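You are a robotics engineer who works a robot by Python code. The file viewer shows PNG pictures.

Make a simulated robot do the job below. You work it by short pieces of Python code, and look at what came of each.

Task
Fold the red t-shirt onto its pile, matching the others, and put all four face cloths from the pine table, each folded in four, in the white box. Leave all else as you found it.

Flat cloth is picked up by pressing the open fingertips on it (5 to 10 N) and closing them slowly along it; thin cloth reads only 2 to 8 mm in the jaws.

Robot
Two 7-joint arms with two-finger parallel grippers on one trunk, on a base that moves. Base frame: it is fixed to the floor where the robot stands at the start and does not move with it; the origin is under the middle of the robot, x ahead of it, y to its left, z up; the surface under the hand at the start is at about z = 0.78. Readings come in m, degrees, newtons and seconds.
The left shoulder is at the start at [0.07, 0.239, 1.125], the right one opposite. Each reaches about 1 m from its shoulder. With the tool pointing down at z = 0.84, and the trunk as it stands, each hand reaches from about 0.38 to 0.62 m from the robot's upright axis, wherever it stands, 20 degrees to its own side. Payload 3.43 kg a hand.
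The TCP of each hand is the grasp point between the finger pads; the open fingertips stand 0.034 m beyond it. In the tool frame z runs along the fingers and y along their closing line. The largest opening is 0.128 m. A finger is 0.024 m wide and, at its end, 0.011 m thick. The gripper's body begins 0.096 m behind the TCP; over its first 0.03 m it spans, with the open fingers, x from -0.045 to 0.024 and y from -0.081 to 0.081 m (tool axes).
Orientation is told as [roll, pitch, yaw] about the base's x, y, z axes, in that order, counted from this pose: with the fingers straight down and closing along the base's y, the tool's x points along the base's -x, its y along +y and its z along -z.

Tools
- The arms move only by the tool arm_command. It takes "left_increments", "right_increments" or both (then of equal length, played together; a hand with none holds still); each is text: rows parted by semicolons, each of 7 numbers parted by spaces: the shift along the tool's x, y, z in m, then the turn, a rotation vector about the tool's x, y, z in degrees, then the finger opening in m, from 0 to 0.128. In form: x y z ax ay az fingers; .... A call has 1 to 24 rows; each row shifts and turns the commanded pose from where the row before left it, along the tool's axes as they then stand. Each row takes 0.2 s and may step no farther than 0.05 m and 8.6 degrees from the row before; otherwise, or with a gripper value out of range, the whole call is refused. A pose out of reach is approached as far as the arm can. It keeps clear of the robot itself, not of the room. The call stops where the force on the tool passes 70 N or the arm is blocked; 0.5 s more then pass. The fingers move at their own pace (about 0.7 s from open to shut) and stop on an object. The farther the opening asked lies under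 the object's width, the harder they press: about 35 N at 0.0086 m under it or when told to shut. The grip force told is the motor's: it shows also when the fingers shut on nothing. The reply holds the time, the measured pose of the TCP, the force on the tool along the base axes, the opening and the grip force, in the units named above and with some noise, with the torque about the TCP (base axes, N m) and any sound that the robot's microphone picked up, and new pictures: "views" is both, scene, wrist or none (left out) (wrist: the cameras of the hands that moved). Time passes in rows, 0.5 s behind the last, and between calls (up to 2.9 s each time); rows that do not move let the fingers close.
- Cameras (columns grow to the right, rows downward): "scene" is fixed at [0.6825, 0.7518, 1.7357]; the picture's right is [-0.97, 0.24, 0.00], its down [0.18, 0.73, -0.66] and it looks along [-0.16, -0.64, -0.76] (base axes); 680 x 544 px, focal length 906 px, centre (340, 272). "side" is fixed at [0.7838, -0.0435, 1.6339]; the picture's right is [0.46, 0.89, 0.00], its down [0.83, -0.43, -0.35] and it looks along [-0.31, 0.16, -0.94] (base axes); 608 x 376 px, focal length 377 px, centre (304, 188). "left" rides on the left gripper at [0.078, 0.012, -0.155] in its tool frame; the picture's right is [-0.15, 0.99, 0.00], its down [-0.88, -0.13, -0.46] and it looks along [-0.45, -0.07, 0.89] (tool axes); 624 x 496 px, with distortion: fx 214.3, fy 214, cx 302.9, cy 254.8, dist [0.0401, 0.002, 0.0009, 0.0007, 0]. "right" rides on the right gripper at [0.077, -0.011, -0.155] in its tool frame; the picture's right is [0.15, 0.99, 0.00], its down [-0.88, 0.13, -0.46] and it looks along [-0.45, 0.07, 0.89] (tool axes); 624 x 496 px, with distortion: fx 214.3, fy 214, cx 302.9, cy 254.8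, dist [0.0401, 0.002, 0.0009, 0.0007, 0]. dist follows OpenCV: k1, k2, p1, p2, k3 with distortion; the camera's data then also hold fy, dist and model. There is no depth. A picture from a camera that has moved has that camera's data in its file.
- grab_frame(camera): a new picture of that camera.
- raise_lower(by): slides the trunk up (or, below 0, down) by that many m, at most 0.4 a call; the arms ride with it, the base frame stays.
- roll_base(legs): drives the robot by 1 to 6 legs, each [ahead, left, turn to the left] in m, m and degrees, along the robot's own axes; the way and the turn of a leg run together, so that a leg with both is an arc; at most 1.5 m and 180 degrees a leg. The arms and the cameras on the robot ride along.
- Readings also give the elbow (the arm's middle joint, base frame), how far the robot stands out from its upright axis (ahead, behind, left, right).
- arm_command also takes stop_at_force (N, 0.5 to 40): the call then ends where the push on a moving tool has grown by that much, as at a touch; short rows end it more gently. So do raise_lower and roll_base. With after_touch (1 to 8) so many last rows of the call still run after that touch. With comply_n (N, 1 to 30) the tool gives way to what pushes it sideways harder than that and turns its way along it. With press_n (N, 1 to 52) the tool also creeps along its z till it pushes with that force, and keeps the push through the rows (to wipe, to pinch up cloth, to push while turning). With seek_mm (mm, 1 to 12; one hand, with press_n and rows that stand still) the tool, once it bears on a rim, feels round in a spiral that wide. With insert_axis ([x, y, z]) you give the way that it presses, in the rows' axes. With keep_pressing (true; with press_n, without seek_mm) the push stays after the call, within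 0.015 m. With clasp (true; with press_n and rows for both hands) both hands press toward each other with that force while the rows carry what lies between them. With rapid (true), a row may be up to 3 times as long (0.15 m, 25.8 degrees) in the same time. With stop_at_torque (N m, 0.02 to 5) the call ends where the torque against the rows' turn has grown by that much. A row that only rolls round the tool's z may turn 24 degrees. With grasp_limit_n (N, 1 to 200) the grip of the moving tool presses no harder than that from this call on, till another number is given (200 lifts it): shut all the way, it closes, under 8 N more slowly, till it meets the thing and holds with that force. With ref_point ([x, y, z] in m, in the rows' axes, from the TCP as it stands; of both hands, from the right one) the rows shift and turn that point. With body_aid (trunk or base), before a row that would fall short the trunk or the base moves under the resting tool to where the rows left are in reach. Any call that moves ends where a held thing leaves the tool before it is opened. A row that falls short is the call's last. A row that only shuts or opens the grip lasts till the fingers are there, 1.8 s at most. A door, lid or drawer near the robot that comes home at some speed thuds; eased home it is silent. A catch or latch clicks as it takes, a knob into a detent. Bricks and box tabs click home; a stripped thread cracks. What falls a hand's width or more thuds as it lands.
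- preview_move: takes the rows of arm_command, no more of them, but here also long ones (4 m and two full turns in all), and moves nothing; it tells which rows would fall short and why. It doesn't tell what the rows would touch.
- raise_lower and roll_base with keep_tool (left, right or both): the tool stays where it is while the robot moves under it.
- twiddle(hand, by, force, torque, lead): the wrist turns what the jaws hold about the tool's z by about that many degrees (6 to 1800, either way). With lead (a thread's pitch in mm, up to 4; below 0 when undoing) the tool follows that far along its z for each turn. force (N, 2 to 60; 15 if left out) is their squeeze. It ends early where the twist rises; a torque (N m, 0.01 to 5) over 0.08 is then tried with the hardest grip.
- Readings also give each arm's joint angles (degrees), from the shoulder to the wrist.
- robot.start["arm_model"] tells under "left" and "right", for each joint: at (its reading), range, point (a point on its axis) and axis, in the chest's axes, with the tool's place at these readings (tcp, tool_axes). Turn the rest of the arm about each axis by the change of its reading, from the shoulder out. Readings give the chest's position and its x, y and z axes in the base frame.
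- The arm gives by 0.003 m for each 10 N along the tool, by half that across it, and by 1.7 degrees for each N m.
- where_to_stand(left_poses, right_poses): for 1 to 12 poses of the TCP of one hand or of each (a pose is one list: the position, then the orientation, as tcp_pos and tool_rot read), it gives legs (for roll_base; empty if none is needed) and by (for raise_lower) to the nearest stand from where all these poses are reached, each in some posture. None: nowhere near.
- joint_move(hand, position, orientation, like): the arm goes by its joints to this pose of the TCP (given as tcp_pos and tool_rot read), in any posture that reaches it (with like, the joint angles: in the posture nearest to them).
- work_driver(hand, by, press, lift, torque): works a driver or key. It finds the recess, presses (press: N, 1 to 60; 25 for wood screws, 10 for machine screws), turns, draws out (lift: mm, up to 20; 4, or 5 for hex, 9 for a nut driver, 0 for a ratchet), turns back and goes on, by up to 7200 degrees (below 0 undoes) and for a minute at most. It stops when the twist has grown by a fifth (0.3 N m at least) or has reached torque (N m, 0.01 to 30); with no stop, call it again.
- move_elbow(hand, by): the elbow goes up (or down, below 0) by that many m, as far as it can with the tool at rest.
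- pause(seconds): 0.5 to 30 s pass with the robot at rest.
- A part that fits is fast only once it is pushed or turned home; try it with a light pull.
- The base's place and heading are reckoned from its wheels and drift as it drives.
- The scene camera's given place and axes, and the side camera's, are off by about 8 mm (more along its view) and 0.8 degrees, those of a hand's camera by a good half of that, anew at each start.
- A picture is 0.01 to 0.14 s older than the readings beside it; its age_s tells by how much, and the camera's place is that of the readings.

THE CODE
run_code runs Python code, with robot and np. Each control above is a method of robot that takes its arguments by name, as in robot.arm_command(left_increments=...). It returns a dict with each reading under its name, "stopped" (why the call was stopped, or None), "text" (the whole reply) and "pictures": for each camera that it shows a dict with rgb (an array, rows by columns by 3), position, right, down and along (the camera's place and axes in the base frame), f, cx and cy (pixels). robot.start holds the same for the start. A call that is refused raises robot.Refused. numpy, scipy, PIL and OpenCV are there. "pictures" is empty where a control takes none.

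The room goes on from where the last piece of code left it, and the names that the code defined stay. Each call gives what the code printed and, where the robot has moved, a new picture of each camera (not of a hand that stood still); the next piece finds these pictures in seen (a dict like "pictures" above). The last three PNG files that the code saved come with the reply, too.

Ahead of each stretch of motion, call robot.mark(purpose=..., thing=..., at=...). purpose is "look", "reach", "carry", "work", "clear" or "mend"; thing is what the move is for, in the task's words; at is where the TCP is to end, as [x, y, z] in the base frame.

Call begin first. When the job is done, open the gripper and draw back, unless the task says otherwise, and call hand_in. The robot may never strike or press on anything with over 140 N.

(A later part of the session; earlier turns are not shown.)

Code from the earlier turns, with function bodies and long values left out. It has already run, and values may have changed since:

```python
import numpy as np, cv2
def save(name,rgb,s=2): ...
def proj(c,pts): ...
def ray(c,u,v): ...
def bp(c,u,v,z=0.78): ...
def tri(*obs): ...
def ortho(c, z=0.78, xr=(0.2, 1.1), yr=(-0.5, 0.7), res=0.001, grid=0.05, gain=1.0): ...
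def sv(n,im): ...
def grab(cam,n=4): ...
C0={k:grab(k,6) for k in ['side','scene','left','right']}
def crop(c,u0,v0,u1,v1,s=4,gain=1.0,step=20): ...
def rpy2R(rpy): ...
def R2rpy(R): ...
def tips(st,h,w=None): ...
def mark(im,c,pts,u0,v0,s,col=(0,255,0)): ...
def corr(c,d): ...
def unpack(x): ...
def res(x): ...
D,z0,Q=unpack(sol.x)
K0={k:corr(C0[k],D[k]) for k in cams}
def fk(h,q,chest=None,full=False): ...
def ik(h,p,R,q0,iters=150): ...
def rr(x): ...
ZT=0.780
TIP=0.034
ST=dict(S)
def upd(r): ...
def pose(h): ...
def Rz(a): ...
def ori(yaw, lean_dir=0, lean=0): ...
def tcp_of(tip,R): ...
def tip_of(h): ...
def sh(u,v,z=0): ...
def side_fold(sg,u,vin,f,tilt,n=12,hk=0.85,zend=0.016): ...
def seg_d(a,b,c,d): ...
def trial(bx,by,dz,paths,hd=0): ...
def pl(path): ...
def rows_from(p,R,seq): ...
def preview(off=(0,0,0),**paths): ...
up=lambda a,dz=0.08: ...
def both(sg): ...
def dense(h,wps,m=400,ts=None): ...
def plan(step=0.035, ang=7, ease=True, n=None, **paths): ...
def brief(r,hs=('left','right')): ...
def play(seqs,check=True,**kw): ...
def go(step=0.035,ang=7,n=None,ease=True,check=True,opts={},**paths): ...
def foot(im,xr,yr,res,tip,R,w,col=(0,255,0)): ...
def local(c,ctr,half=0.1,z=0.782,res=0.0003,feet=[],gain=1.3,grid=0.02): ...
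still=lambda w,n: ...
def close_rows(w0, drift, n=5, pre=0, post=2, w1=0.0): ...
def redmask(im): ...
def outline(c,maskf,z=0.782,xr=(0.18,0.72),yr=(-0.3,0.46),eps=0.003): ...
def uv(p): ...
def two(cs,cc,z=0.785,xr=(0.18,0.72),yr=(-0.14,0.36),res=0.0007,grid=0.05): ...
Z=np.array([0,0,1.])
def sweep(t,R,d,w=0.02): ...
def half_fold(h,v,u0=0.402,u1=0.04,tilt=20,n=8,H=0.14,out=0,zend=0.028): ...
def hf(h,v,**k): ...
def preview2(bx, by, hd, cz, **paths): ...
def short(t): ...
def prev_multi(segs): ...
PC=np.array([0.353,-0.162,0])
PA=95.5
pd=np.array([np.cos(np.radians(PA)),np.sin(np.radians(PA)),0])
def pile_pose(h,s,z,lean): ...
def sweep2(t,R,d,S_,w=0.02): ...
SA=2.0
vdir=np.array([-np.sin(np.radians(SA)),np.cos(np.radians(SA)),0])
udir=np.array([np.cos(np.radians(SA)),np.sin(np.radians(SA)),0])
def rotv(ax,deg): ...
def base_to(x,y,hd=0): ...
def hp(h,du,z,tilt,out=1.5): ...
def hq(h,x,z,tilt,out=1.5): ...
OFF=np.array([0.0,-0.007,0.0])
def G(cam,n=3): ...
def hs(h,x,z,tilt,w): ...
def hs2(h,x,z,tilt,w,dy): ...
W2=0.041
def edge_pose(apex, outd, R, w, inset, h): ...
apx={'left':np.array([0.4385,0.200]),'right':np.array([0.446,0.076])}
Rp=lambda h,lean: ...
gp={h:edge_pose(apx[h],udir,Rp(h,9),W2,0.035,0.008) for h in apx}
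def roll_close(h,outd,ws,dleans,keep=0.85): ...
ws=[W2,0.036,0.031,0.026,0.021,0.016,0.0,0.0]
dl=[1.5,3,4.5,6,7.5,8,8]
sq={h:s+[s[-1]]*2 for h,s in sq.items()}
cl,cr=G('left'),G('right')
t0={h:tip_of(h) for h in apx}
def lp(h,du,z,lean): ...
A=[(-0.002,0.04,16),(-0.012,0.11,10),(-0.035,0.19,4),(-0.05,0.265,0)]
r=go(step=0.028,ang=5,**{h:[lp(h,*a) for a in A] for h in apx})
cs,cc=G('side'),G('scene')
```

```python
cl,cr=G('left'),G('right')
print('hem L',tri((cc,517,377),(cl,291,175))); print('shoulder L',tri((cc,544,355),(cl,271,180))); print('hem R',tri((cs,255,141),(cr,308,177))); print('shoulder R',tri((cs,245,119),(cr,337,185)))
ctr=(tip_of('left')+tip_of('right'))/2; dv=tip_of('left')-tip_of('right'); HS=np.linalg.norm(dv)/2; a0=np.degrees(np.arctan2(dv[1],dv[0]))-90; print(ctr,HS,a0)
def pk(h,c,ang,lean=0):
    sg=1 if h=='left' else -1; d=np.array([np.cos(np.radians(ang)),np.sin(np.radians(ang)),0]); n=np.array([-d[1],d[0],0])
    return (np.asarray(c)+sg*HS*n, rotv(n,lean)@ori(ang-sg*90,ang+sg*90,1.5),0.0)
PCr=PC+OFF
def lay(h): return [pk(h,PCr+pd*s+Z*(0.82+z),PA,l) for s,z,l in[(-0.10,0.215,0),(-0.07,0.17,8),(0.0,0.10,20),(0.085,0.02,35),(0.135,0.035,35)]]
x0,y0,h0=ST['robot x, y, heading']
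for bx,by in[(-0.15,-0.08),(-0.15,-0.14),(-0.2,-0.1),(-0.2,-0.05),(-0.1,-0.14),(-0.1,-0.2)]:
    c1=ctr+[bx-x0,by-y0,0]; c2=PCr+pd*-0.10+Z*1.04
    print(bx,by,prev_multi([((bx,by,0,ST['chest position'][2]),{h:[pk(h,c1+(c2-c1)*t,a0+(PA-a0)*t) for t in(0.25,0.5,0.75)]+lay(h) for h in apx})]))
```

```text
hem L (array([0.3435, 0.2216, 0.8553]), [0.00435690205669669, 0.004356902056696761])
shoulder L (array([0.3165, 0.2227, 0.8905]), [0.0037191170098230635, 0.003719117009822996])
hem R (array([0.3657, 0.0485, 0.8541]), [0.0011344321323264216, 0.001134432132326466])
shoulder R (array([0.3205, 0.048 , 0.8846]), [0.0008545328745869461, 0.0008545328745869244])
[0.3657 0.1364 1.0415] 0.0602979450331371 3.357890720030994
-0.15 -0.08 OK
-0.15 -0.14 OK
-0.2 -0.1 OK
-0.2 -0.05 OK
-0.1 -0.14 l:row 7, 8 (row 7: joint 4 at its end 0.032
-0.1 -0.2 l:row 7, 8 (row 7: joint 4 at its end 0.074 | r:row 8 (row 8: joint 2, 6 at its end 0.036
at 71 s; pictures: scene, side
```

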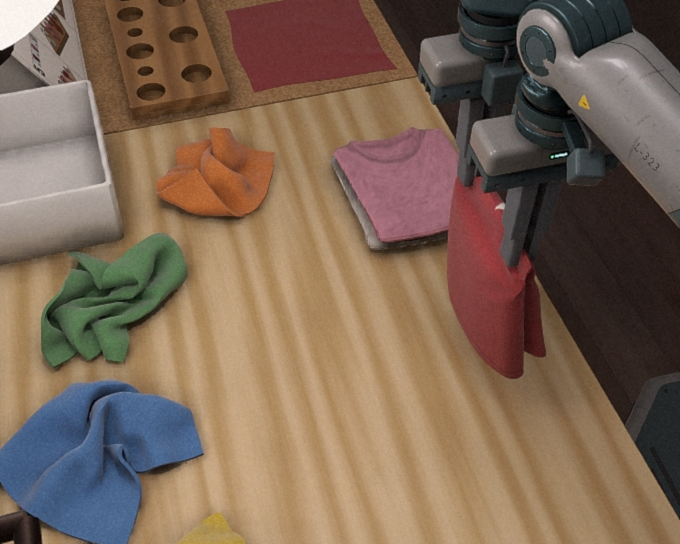

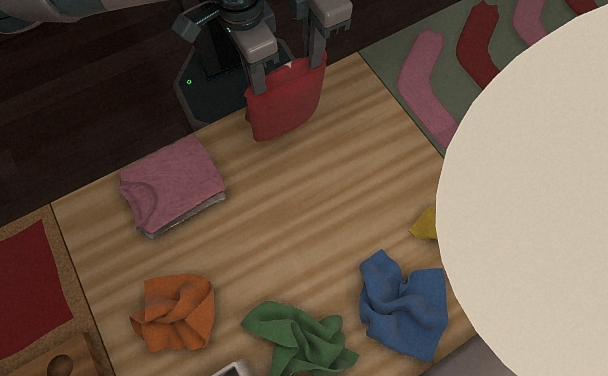

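```python
r=base_to(-0.17,-0.08)
c1=(tip_of('left')+tip_of('right'))/2; c2=PCr+pd*-0.098+Z*1.035
r=go(step=0.02,ang=5,**{h:[pk(h,c1+(c2-c1)*t,a0+(PA-a0)*t) for t in(0.2,0.4,0.6,0.8,1.0)] for h in apx})
cs,cc,cl,cr=G('side'),G('scene'),G('left'),G('right')
sv('a.png',np.hstack([ortho(c,0.783,(0.2,0.8),(-0.5,0.1),0.0012,0.05,g) for c,g in((cs,1.5),(cl,1.1),(cr,1.3))]))
```

```text
base [-0.1744, -0.067, -0.1] None
t=78.7 stopped=None
 left tip [ 0.3024 -0.2721  1.0349] rot [-0.3 -1.4  5.6] F [ 1.2  0.6 -0.7] w 0.0069 g 23
 right tip [ 0.4224 -0.2603  1.0351] rot [  -0.1   -1.6 -174.5] F [-0.1  0.2 -0.5] w 0.0065 g 28
at 80 s; pictures: scene, right, left, side, a.png
```

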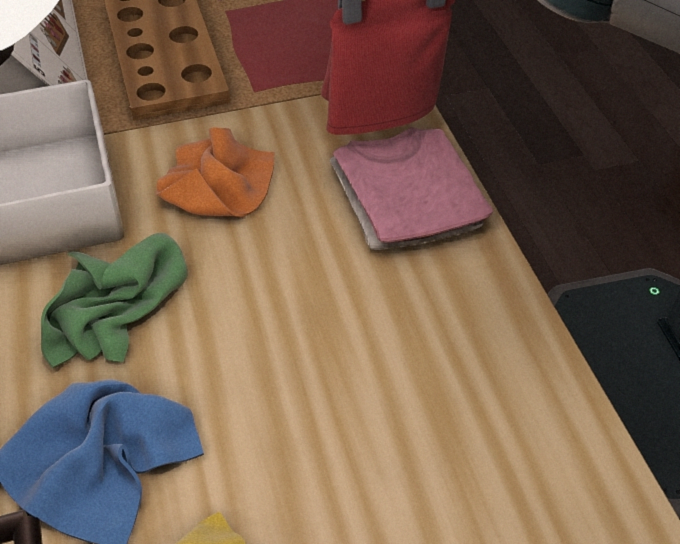

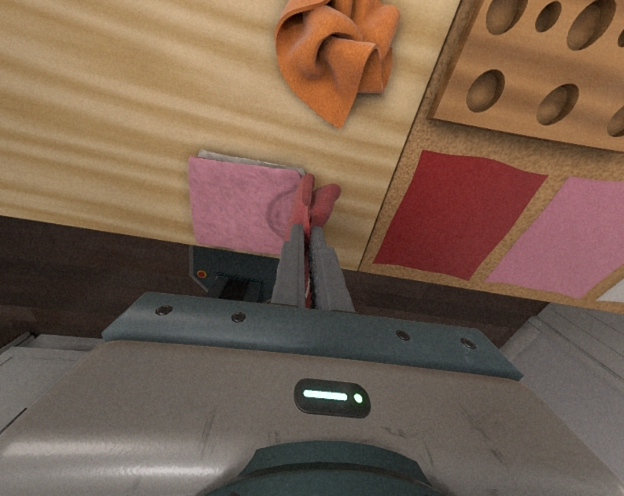

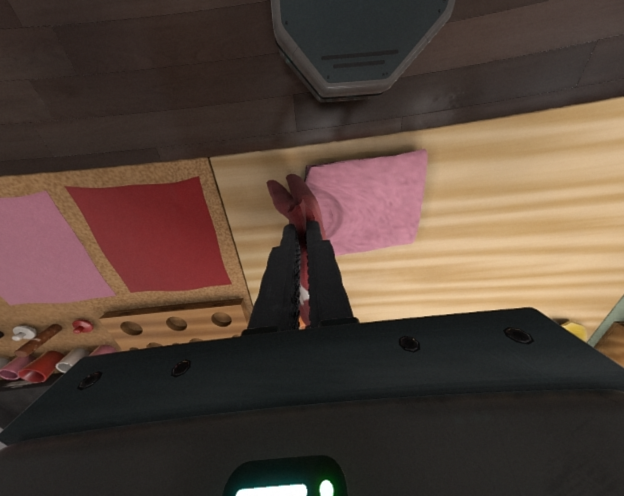

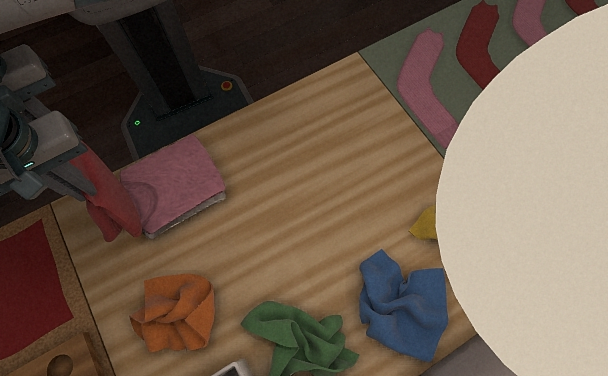

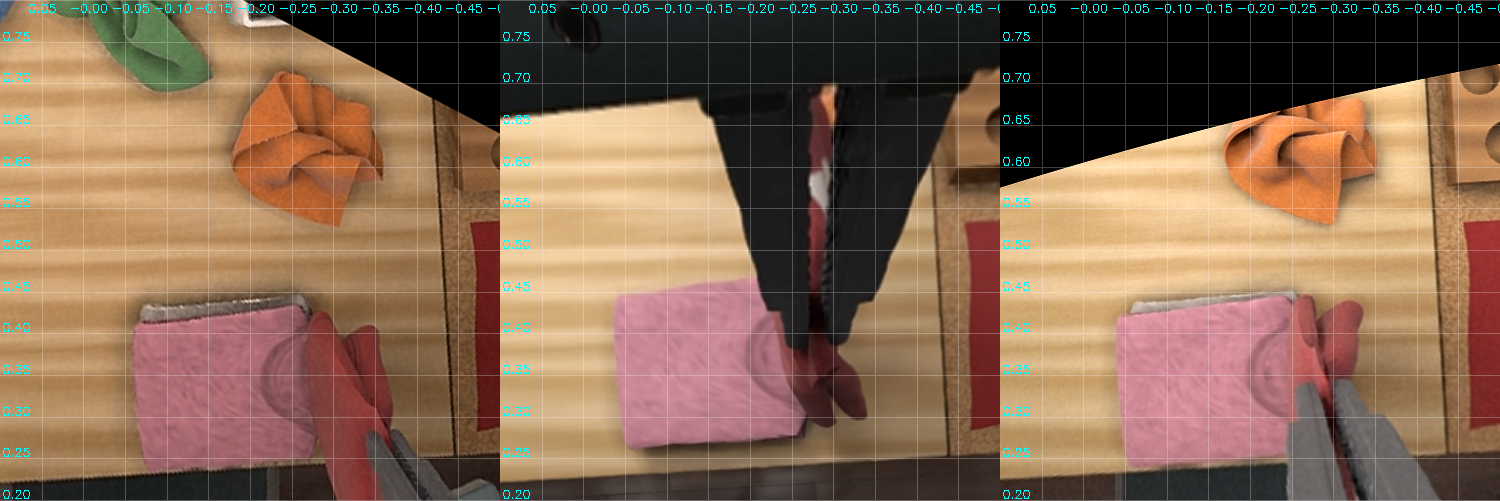

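```python
print('orange corner',bp(cr,339,128,0.783),Q['og'])
print('pink far-left',tri((cr,189.5,157),(cl,415,243)),'near-left',tri((cr,197,246),(cl,427,151)))
print('hem near',tri((cl,291,175),(cc,436,113)),'hem far',tri((cr,308,175),(cc,330,133)))
OFF=np.array([0.002,0.0,0.0]); cs,cc=G('side'),G('scene')
sv('a.png',np.hstack([ortho(c,0.82,(0.22,0.5),(-0.33,-0.02),0.0008,0.02,g) for c,g in((cs,1.5),(cc,1.1),(cl,1.1),(cr,1.3))]))
print('pink top',tri((cs,224.3,188.5),(cc,381,241)),tri((cs,150,233),(cc,334,152)),tri((cs,191,133),(cc,491,213)),tri((cs,120,171),(cc,441,131)))
```

```text
orange corner [ 0.5308 -0.2971  0.783 ] [ 0.5282 -0.2983  0.7824]
pink far-left (array([ 0.426 , -0.057 ,  0.8213]), [0.001726767065517207, 0.0017267670655173436]) near-left (array([ 0.261 , -0.0749,  0.8299]), [6.182533134955776e-05, 6.182533134958389e-05])
hem near (array([ 0.2789, -0.2873,  0.8266]), [0.0057084513463209925, 0.005708451346321017]) hem far (array([ 0.4495, -0.2599,  0.841 ]), [0.0011312904989068027, 0.001131290498906834])
pink top (array([ 0.4236, -0.056 ,  0.8057]), [0.0009739250600856672, 0.0009739250600857619]) (array([ 0.4462, -0.2448,  0.8096]), [8.806051179515588e-05, 8.806051179528793e-05]) (array([ 0.2554, -0.0706,  0.8088]), [0.0037409065646863203, 0.0037409065646863715]) (array([ 0.2707, -0.2581,  0.8065]), [0.002226438395814793, 0.002226438395814569])
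at 81 s; pictures: a.png
```

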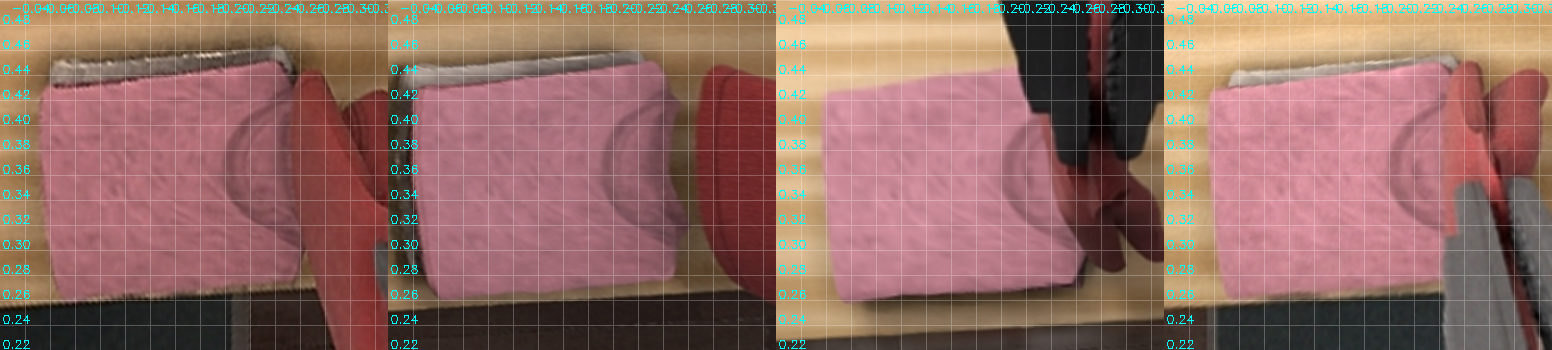

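```python
PCr=np.array([0.353,-0.158,0]); ZP=0.812
Lp=[(-0.100,0.198,0),(-0.084,0.177,4),(-0.05,0.15,10),(0.0,0.108,19),(0.044,0.060,28),(0.076,0.016,35)]
r=go(step=0.016,ang=4,**{h:[pk(h,PCr+pd*s+Z*(ZP+z),PA,l) for s,z,l in Lp] for h in apx})
cs,cc,cl,cr=G('side'),G('scene'),G('left'),G('right')
sv('a.png',two(cs,cc,z=0.825,xr=(0.2,0.52),yr=(-0.33,0.02),res=0.0005))
sv('b.png',np.hstack([crop(cl,130,130,370,330,3,1.3),crop(cr,250,130,490,330,3,1.5)]))
```

```text
t=85.3 stopped=None
 left tip [ 0.2856 -0.0858  0.8308] rot [-35.2  -1.5   6.3] F [ 0.2 -2.   5.4] w 0.0072 g 24
 right tip [ 0.4059 -0.0754  0.8298] rot [  35.3   -0.7 -175.5] F [-1.1 -4.4  5.2] w 0.0067 g 28
at 86 s; pictures: scene, right, left, side, a.png, b.png
```

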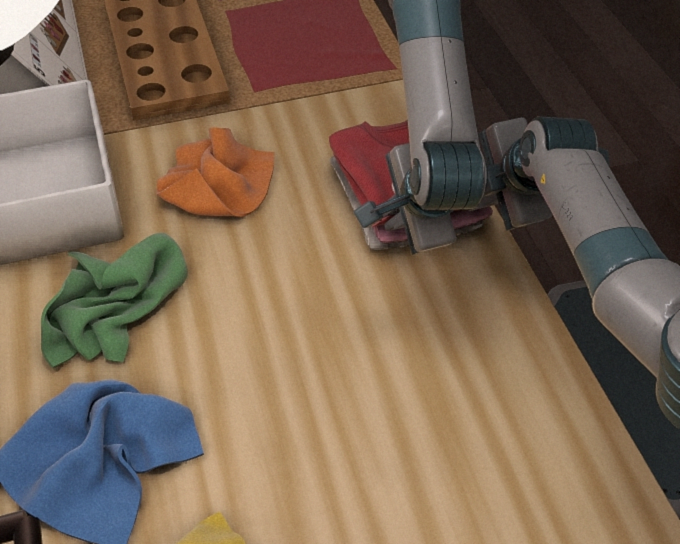

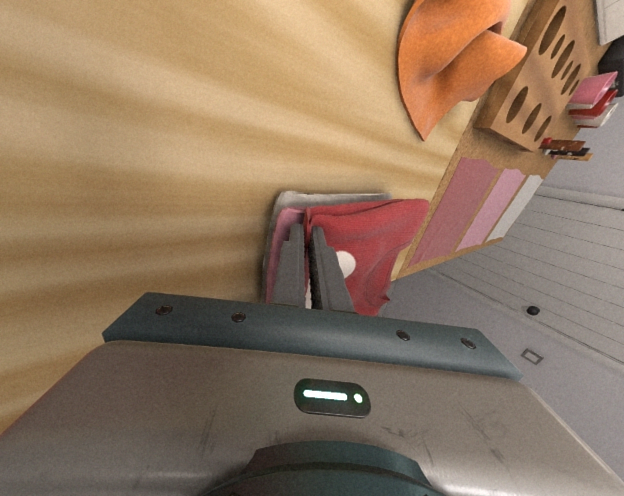

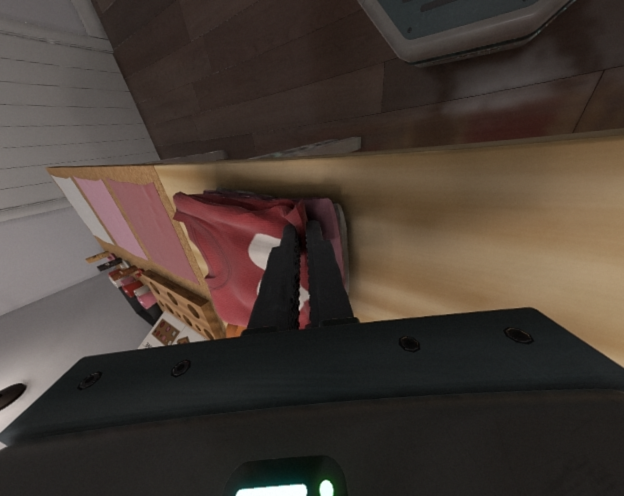

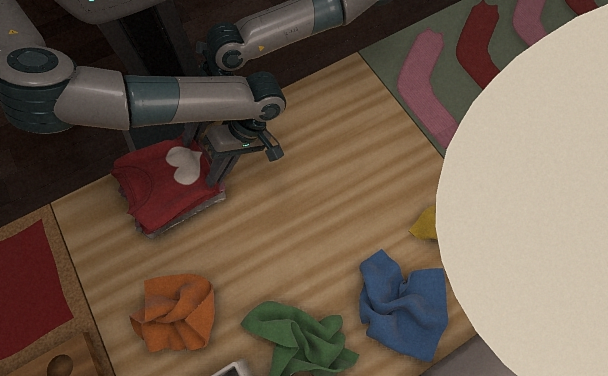

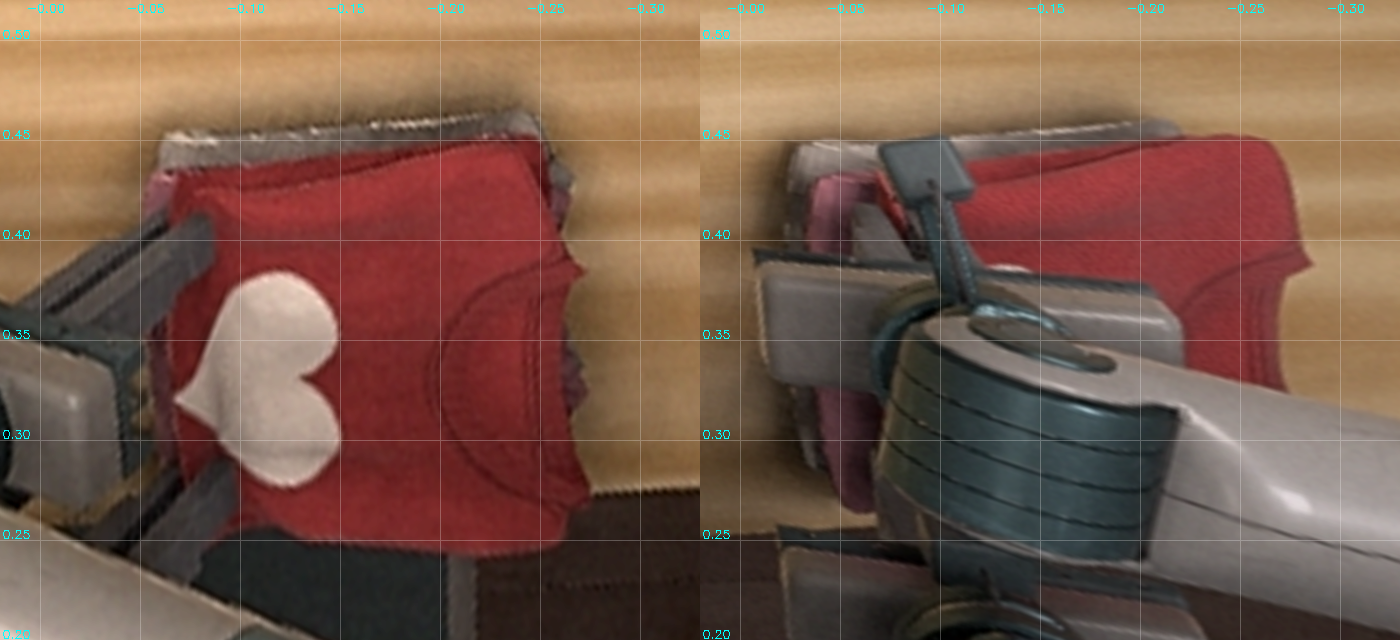

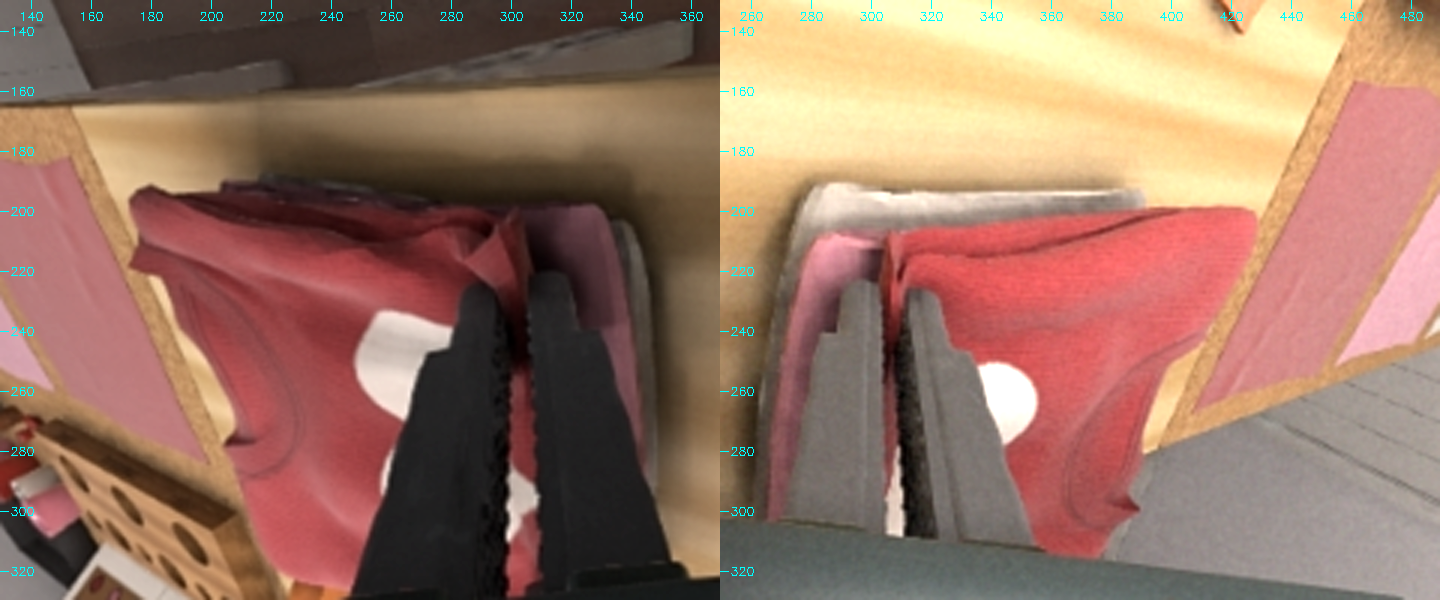

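```python
E=[(0.077,0.023,35,0.0),(0.078,0.028,35,0.022),(0.082,0.029,35,0.022),(0.092,0.029,35,0.022),(0.106,0.030,35,0.022),(0.120,0.033,34,0.022),(0.134,0.043,31,0.022),(0.146,0.060,27,0.022),(0.154,0.075,24,0.026)]
robot.mark(purpose='clear',thing='red t-shirt on its pile',at=[0.34,0.01,0.915])
sq={}
for h in apx:
    sq[h]=[]
    for s,z,l,w in E:
        t,R,_=pk(h,PCr+pd*s+Z*(ZP+z),PA,l); sq[h].append((tcp_of(t,R),R,w))
r=play(sq)
cs,cc,cl,cr=G('side'),G('scene'),G('left'),G('right')
sv('a.png',two(cs,cc,z=0.838,xr=(0.2,0.52),yr=(-0.33,0.02),res=0.0005))
sv('b.png',np.hstack([crop(cl,100,130,340,330,3,1.3),crop(cr,280,130,520,330,3,1.3)]))
```

```text
t=89.7 stopped=None
 left tip [ 0.2787 -0.0123  0.8849] rot [-23.8  -1.    6.3] F [ 0.6 -0.4 -0.5] w 0.0262 g 0
 right tip [ 0.3991 -0.0005  0.8855] rot [  23.8   -1.7 -174.8] F [-0.9 -2.6 -0.4] w 0.0257 g 0
at 90 s; pictures: scene, right, left, side, a.png, b.png
```

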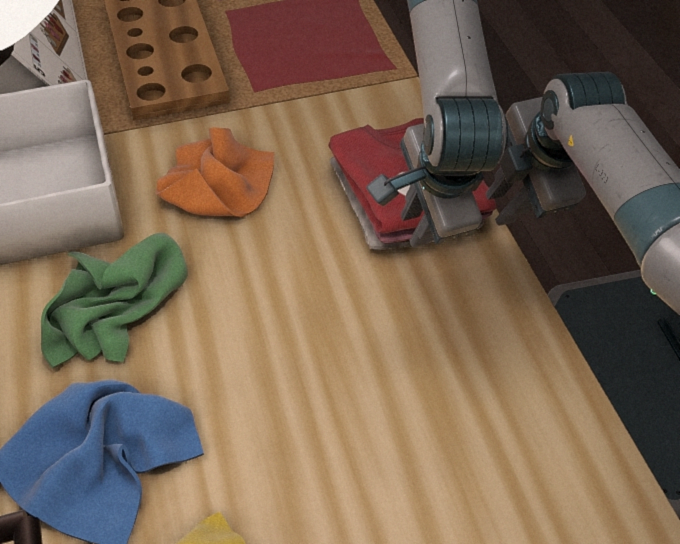

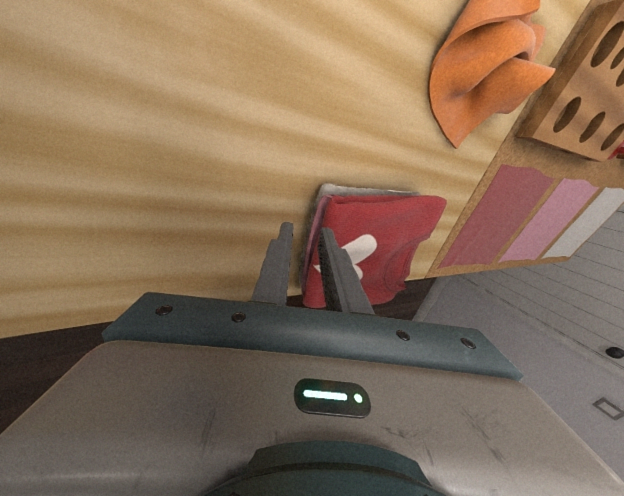

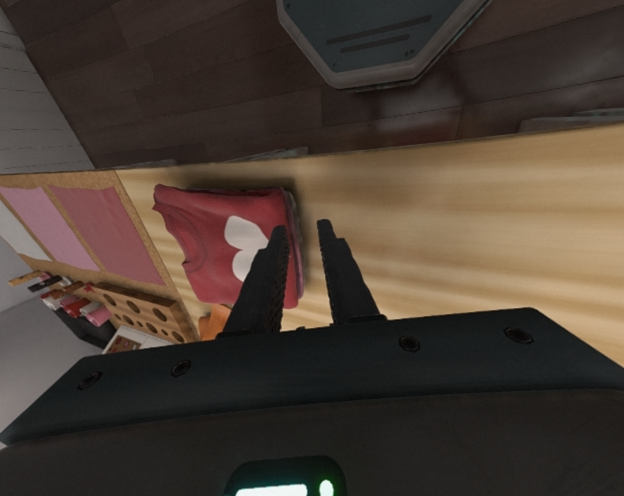

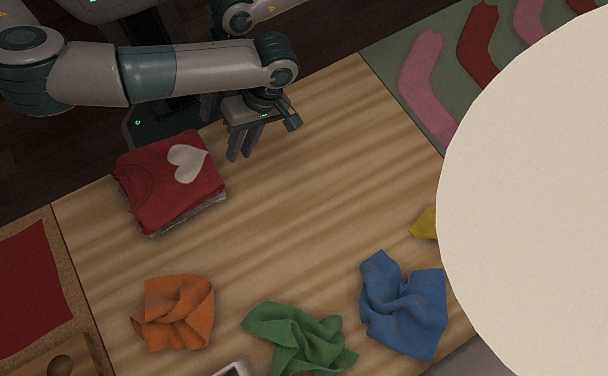

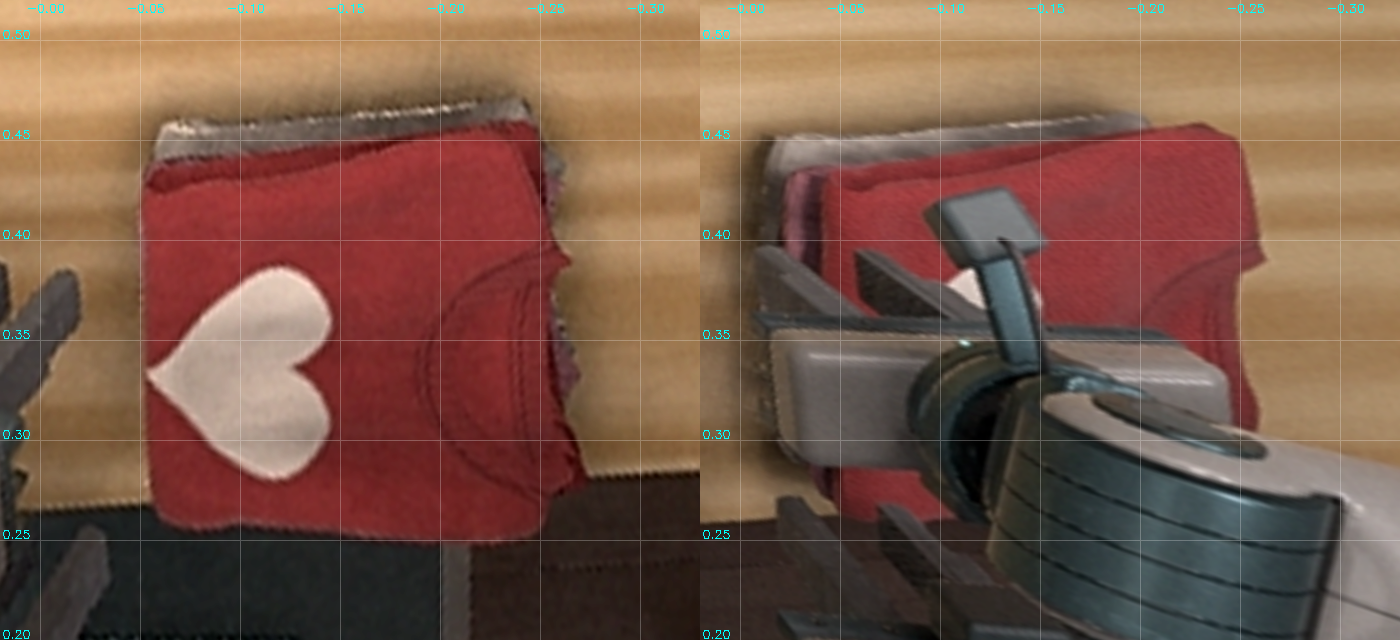

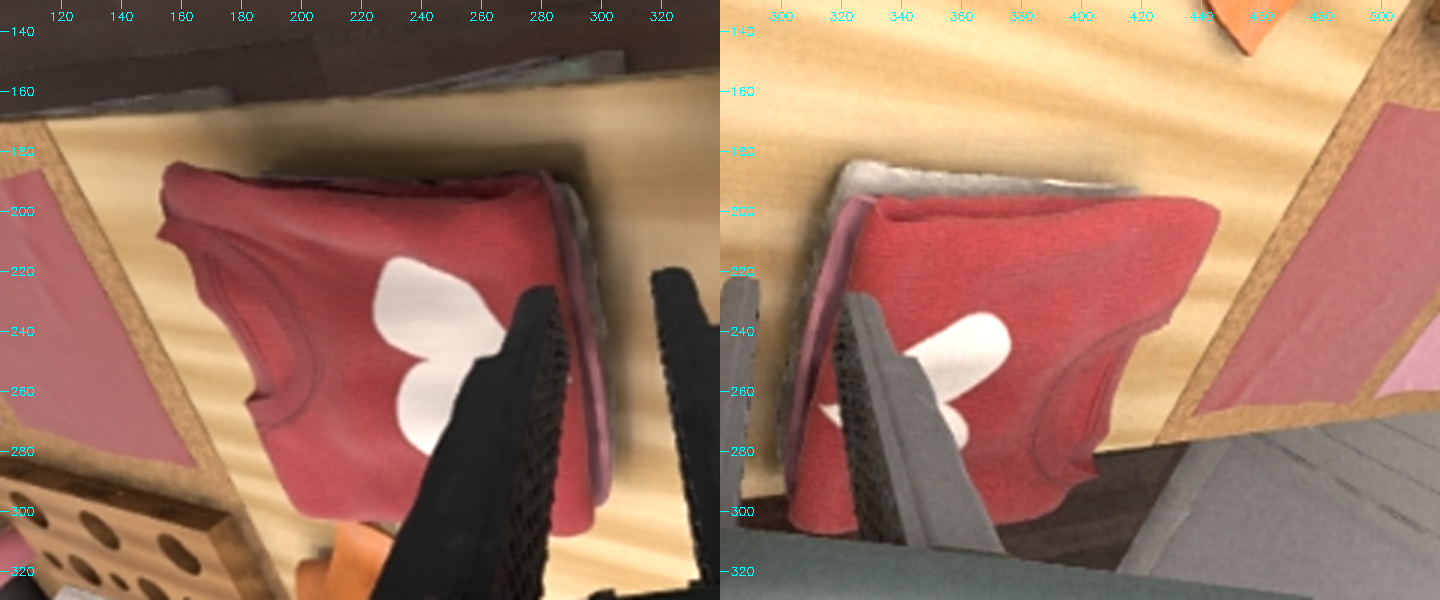

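```python
cs,cc=G('side',8),G('scene',8)
sv('a.png',np.hstack([crop(cs,122,264,226,362,7,1.7,10),crop(cc,150,118,283,232,6,1.2,10)[:686]]) if False else np.hstack([cv2.copyMakeBorder(crop(cs,122,264,226,362,7,1.7,10),0,0,0,0,0),cv2.copyMakeBorder(crop(cc,150,118,283,232,6,1.2,10),0,2,0,0,0)]))
sv('b.png',np.hstack([crop(C0['right'],225,90,351,235,6,1.2,10),crop(C0['left'],0,215,126,360,6,1.2,10)]))
sv('c.png',crop(cr,415,0,575,160,5,1.1,10))
```

```text
at 90 s; pictures: a.png, b.png, c.png
```

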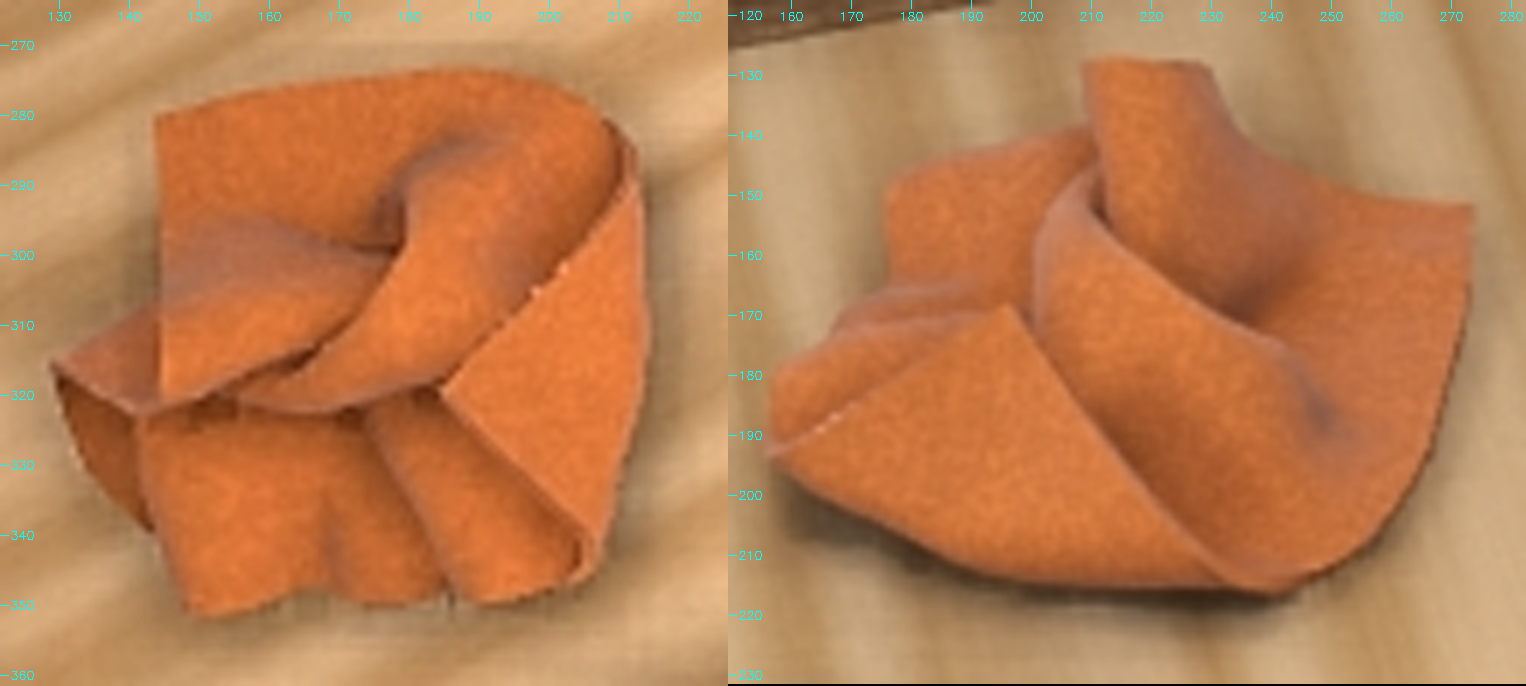

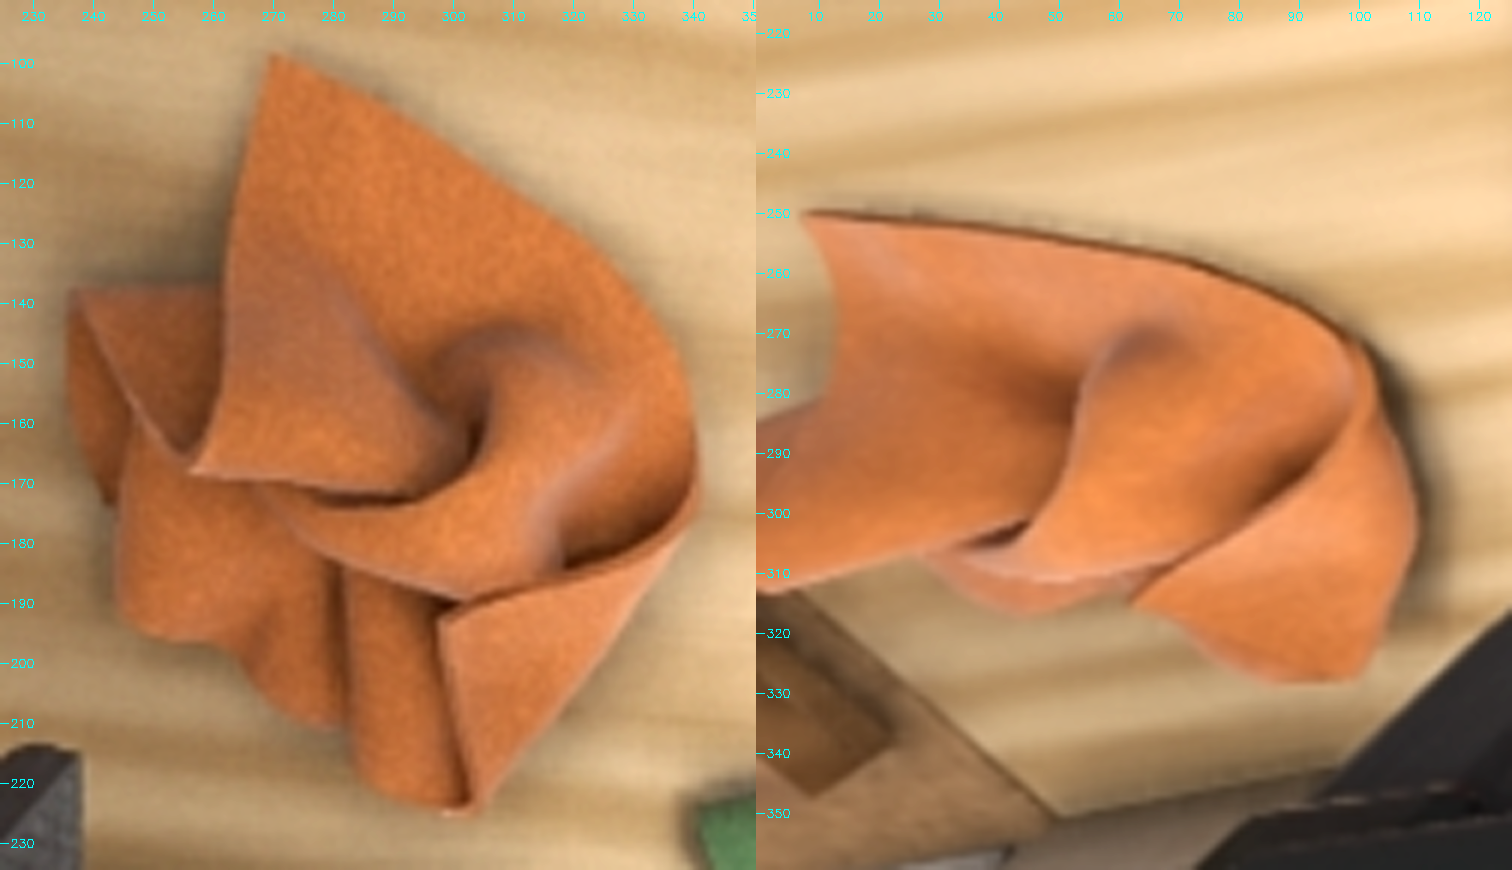

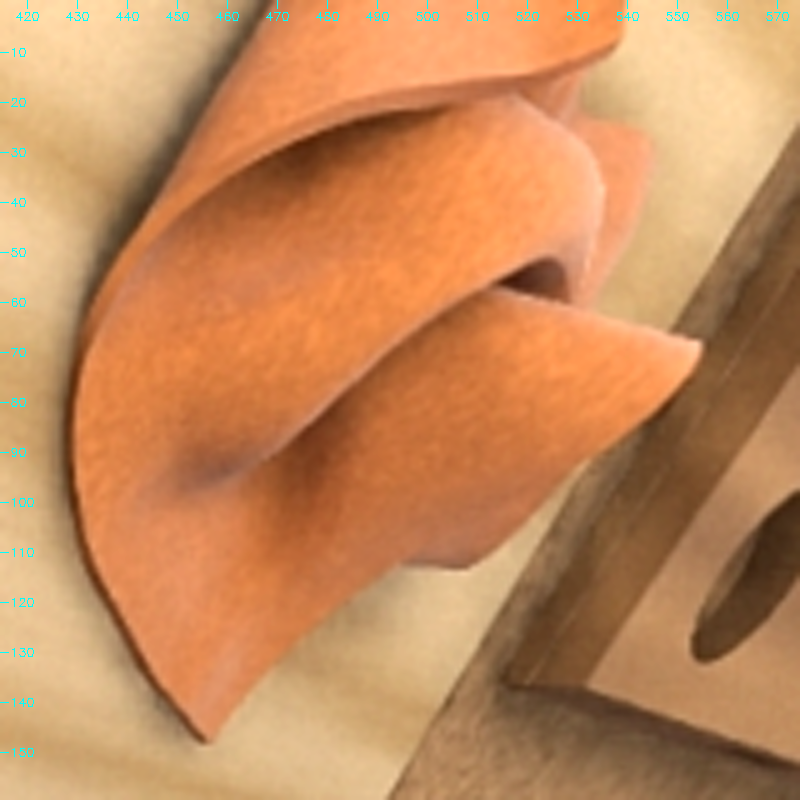

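```python
Ks,Kc,Kl,Kr=K0['side'],K0['scene'],K0['left'],K0['right']
print('B',tri((Ks,184.5,319.5),(Kc,195.7,168),(Kr,297.5,193),(Kl,62.5,315)))
print('flap far end',tri((Ks,206,344),(Kc,156.5,193),(Kr,303,224)))
print('edge bend',tri((Ks,212,287),(Kc,240,216),(Kr,340.5,170)))
print('peak',tri((Ks,143,322),(Kc,209,127.5),(Kr,256.5,168)))
print('C?',tri((Ks,129,315.5),(Kr,237,138)))
sv('a.png',np.hstack([crop(cs,232,290,372,376,6,1.7,10),crop(cs,350,240,455,369,4,1.7,10)]))
sv('b.png',np.hstack([crop(cc,30,222,200,382,4,1.3,10),crop(cc,0,374,215,534,4,1.2,10)]))
```

```text
B (array([ 0.6532, -0.2378,  0.8286]), [0.00047830276035970413, 0.0005445474852759203, 0.001150534384926218, 0.0012082118637086595])
flap far end (array([ 0.7132, -0.221 ,  0.8068]), [0.0008720459813876259, 0.001389084547870611, 0.0022106094180143515])
edge bend (array([ 0.6083, -0.1694,  0.7855]), [0.003451885653217014, 0.005611306699704221, 0.002848843244275217])
peak (array([ 0.6222, -0.3059,  0.8429]), [0.002225275359110266, 0.0006179456646118188, 0.001848662904903876])
C? (array([ 0.5883, -0.3438,  0.8007]), [0.0005069745413100974, 0.0005069745413102656])
at 90 s; pictures: a.png, b.png
```

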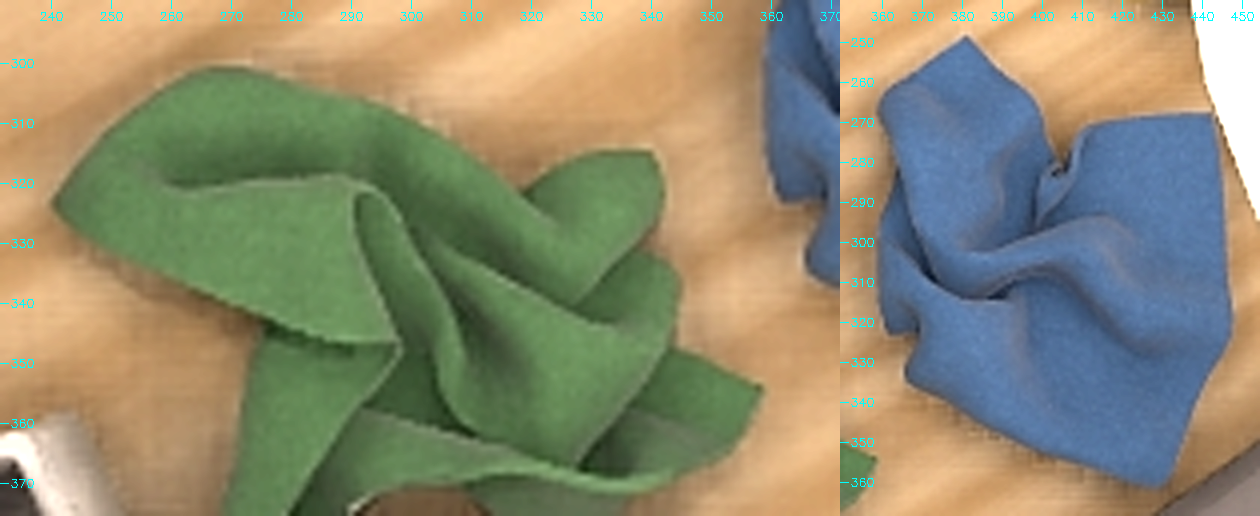

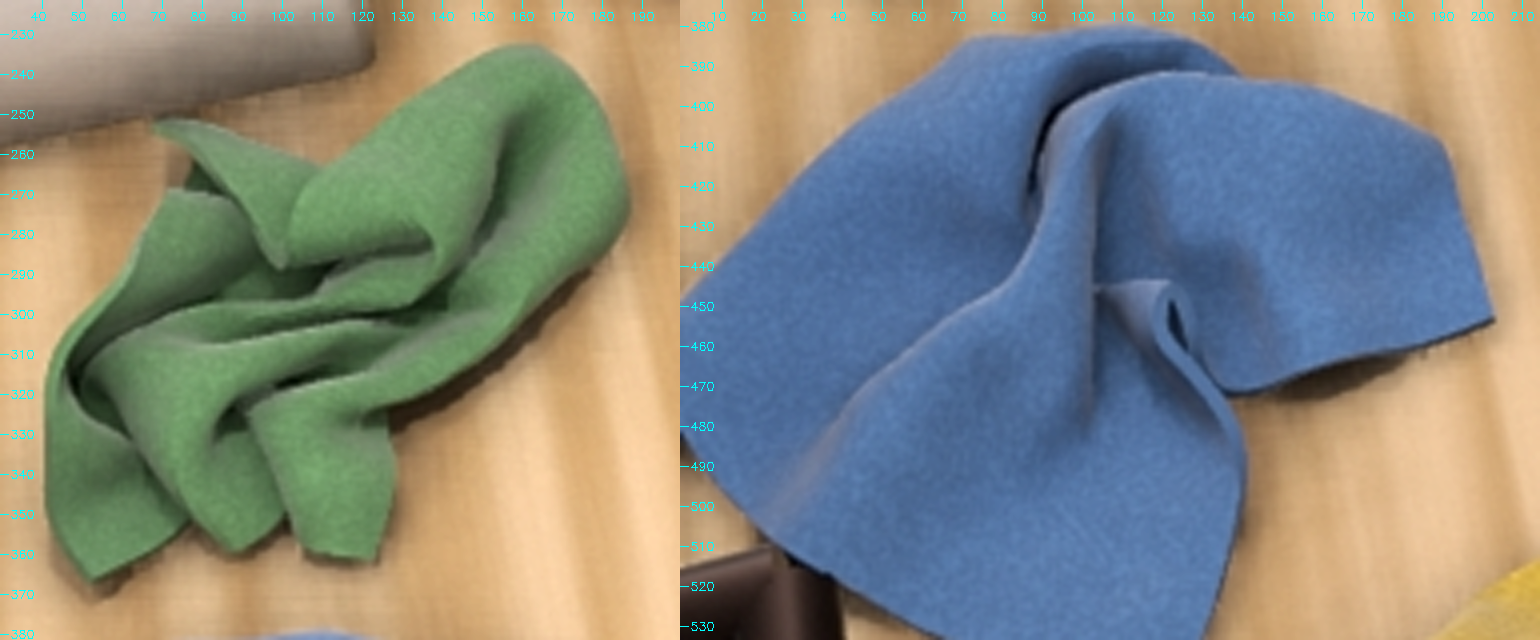

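```python
def hv(a): return np.array([np.cos(np.radians(a)),np.sin(np.radians(a)),0.])
def corner_grasp(P,a_edge,a_side,a_close,w=0.028,lip=0.007,side=0.013):
    # P corner; a_edge: heading of the edge to be held; a_side: heading of the other edge; a_close: heading from outer to inner finger
    e,s=hv(a_edge),hv(a_side); ne=s-e*(s@e); ne/=np.linalg.norm(ne); ns=e-s*(e@s); ns/=np.linalg.norm(ns)
    # outer finger's inner-face midpoint: lip inside the held edge, side inside the other
    o=np.linalg.solve(np.array([ne[:2],ns[:2]]),[lip,side])
    p=np.array([P[0]+o[0],P[1]+o[1],ZT+0.003])+hv(a_close)*w/2
    return p
WC0=0.028
gA=corner_grasp((0.530,-0.298),71,-11,0); RA=ori(-90)
robot.mark(purpose='reach',thing='corner of the orange face cloth',at=list(gA+TIP*Z))
r=base_to(-0.02,0.12)
print(tip_of('left'),tip_of('right'))
LW=(np.array([0.42,0.40,0.90]),ori(-90),WC0)
r=go(step=0.045,ang=7.5,left=[(np.array([0.425,0.27,0.90]),ori(-30,90,14),WC0),(np.array([0.42,0.36,0.90]),ori(-65,90,5),WC0),LW],right=[(np.array([0.55,0.0,0.915]),ori(-140,90,12),WC0),(np.array([0.545,-0.2,0.90]),ori(-105,90,3),WC0),(gA+0.07*Z,RA,WC0)])
cr=G('right'); cs,cc=G('side'),G('scene')
print(ST['right_joint angles'])
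sv('b.png',np.hstack([local(cr,gA,z=0.783,feet=[(gA,RA,WC0)],gain=1.2),local(cc,gA,z=0.783,feet=[(gA,RA,WC0)],gain=1.2)]))
```

```text
base [-0.0203, 0.1147, 0.2] None
[0.4321 0.1733 0.8854] [0.5521 0.1853 0.8853]
t=96.5 stopped=None
 left tip [0.4204 0.4004 0.9005] rot [  0.   -0.1 -90. ] F [ 0.5  0.3 -0.4] w 0.0262 g 0
 right tip [ 0.5553 -0.2867  0.8522] rot [  0.    0.  -90.1] F [ 0.   0.  -0.2] w 0.0287 g 0
[97.9, 61.6, -100.2, 104.1, -87.3, 85.8, -47.9]
at 97 s; pictures: scene, right, left, side, b.png
```

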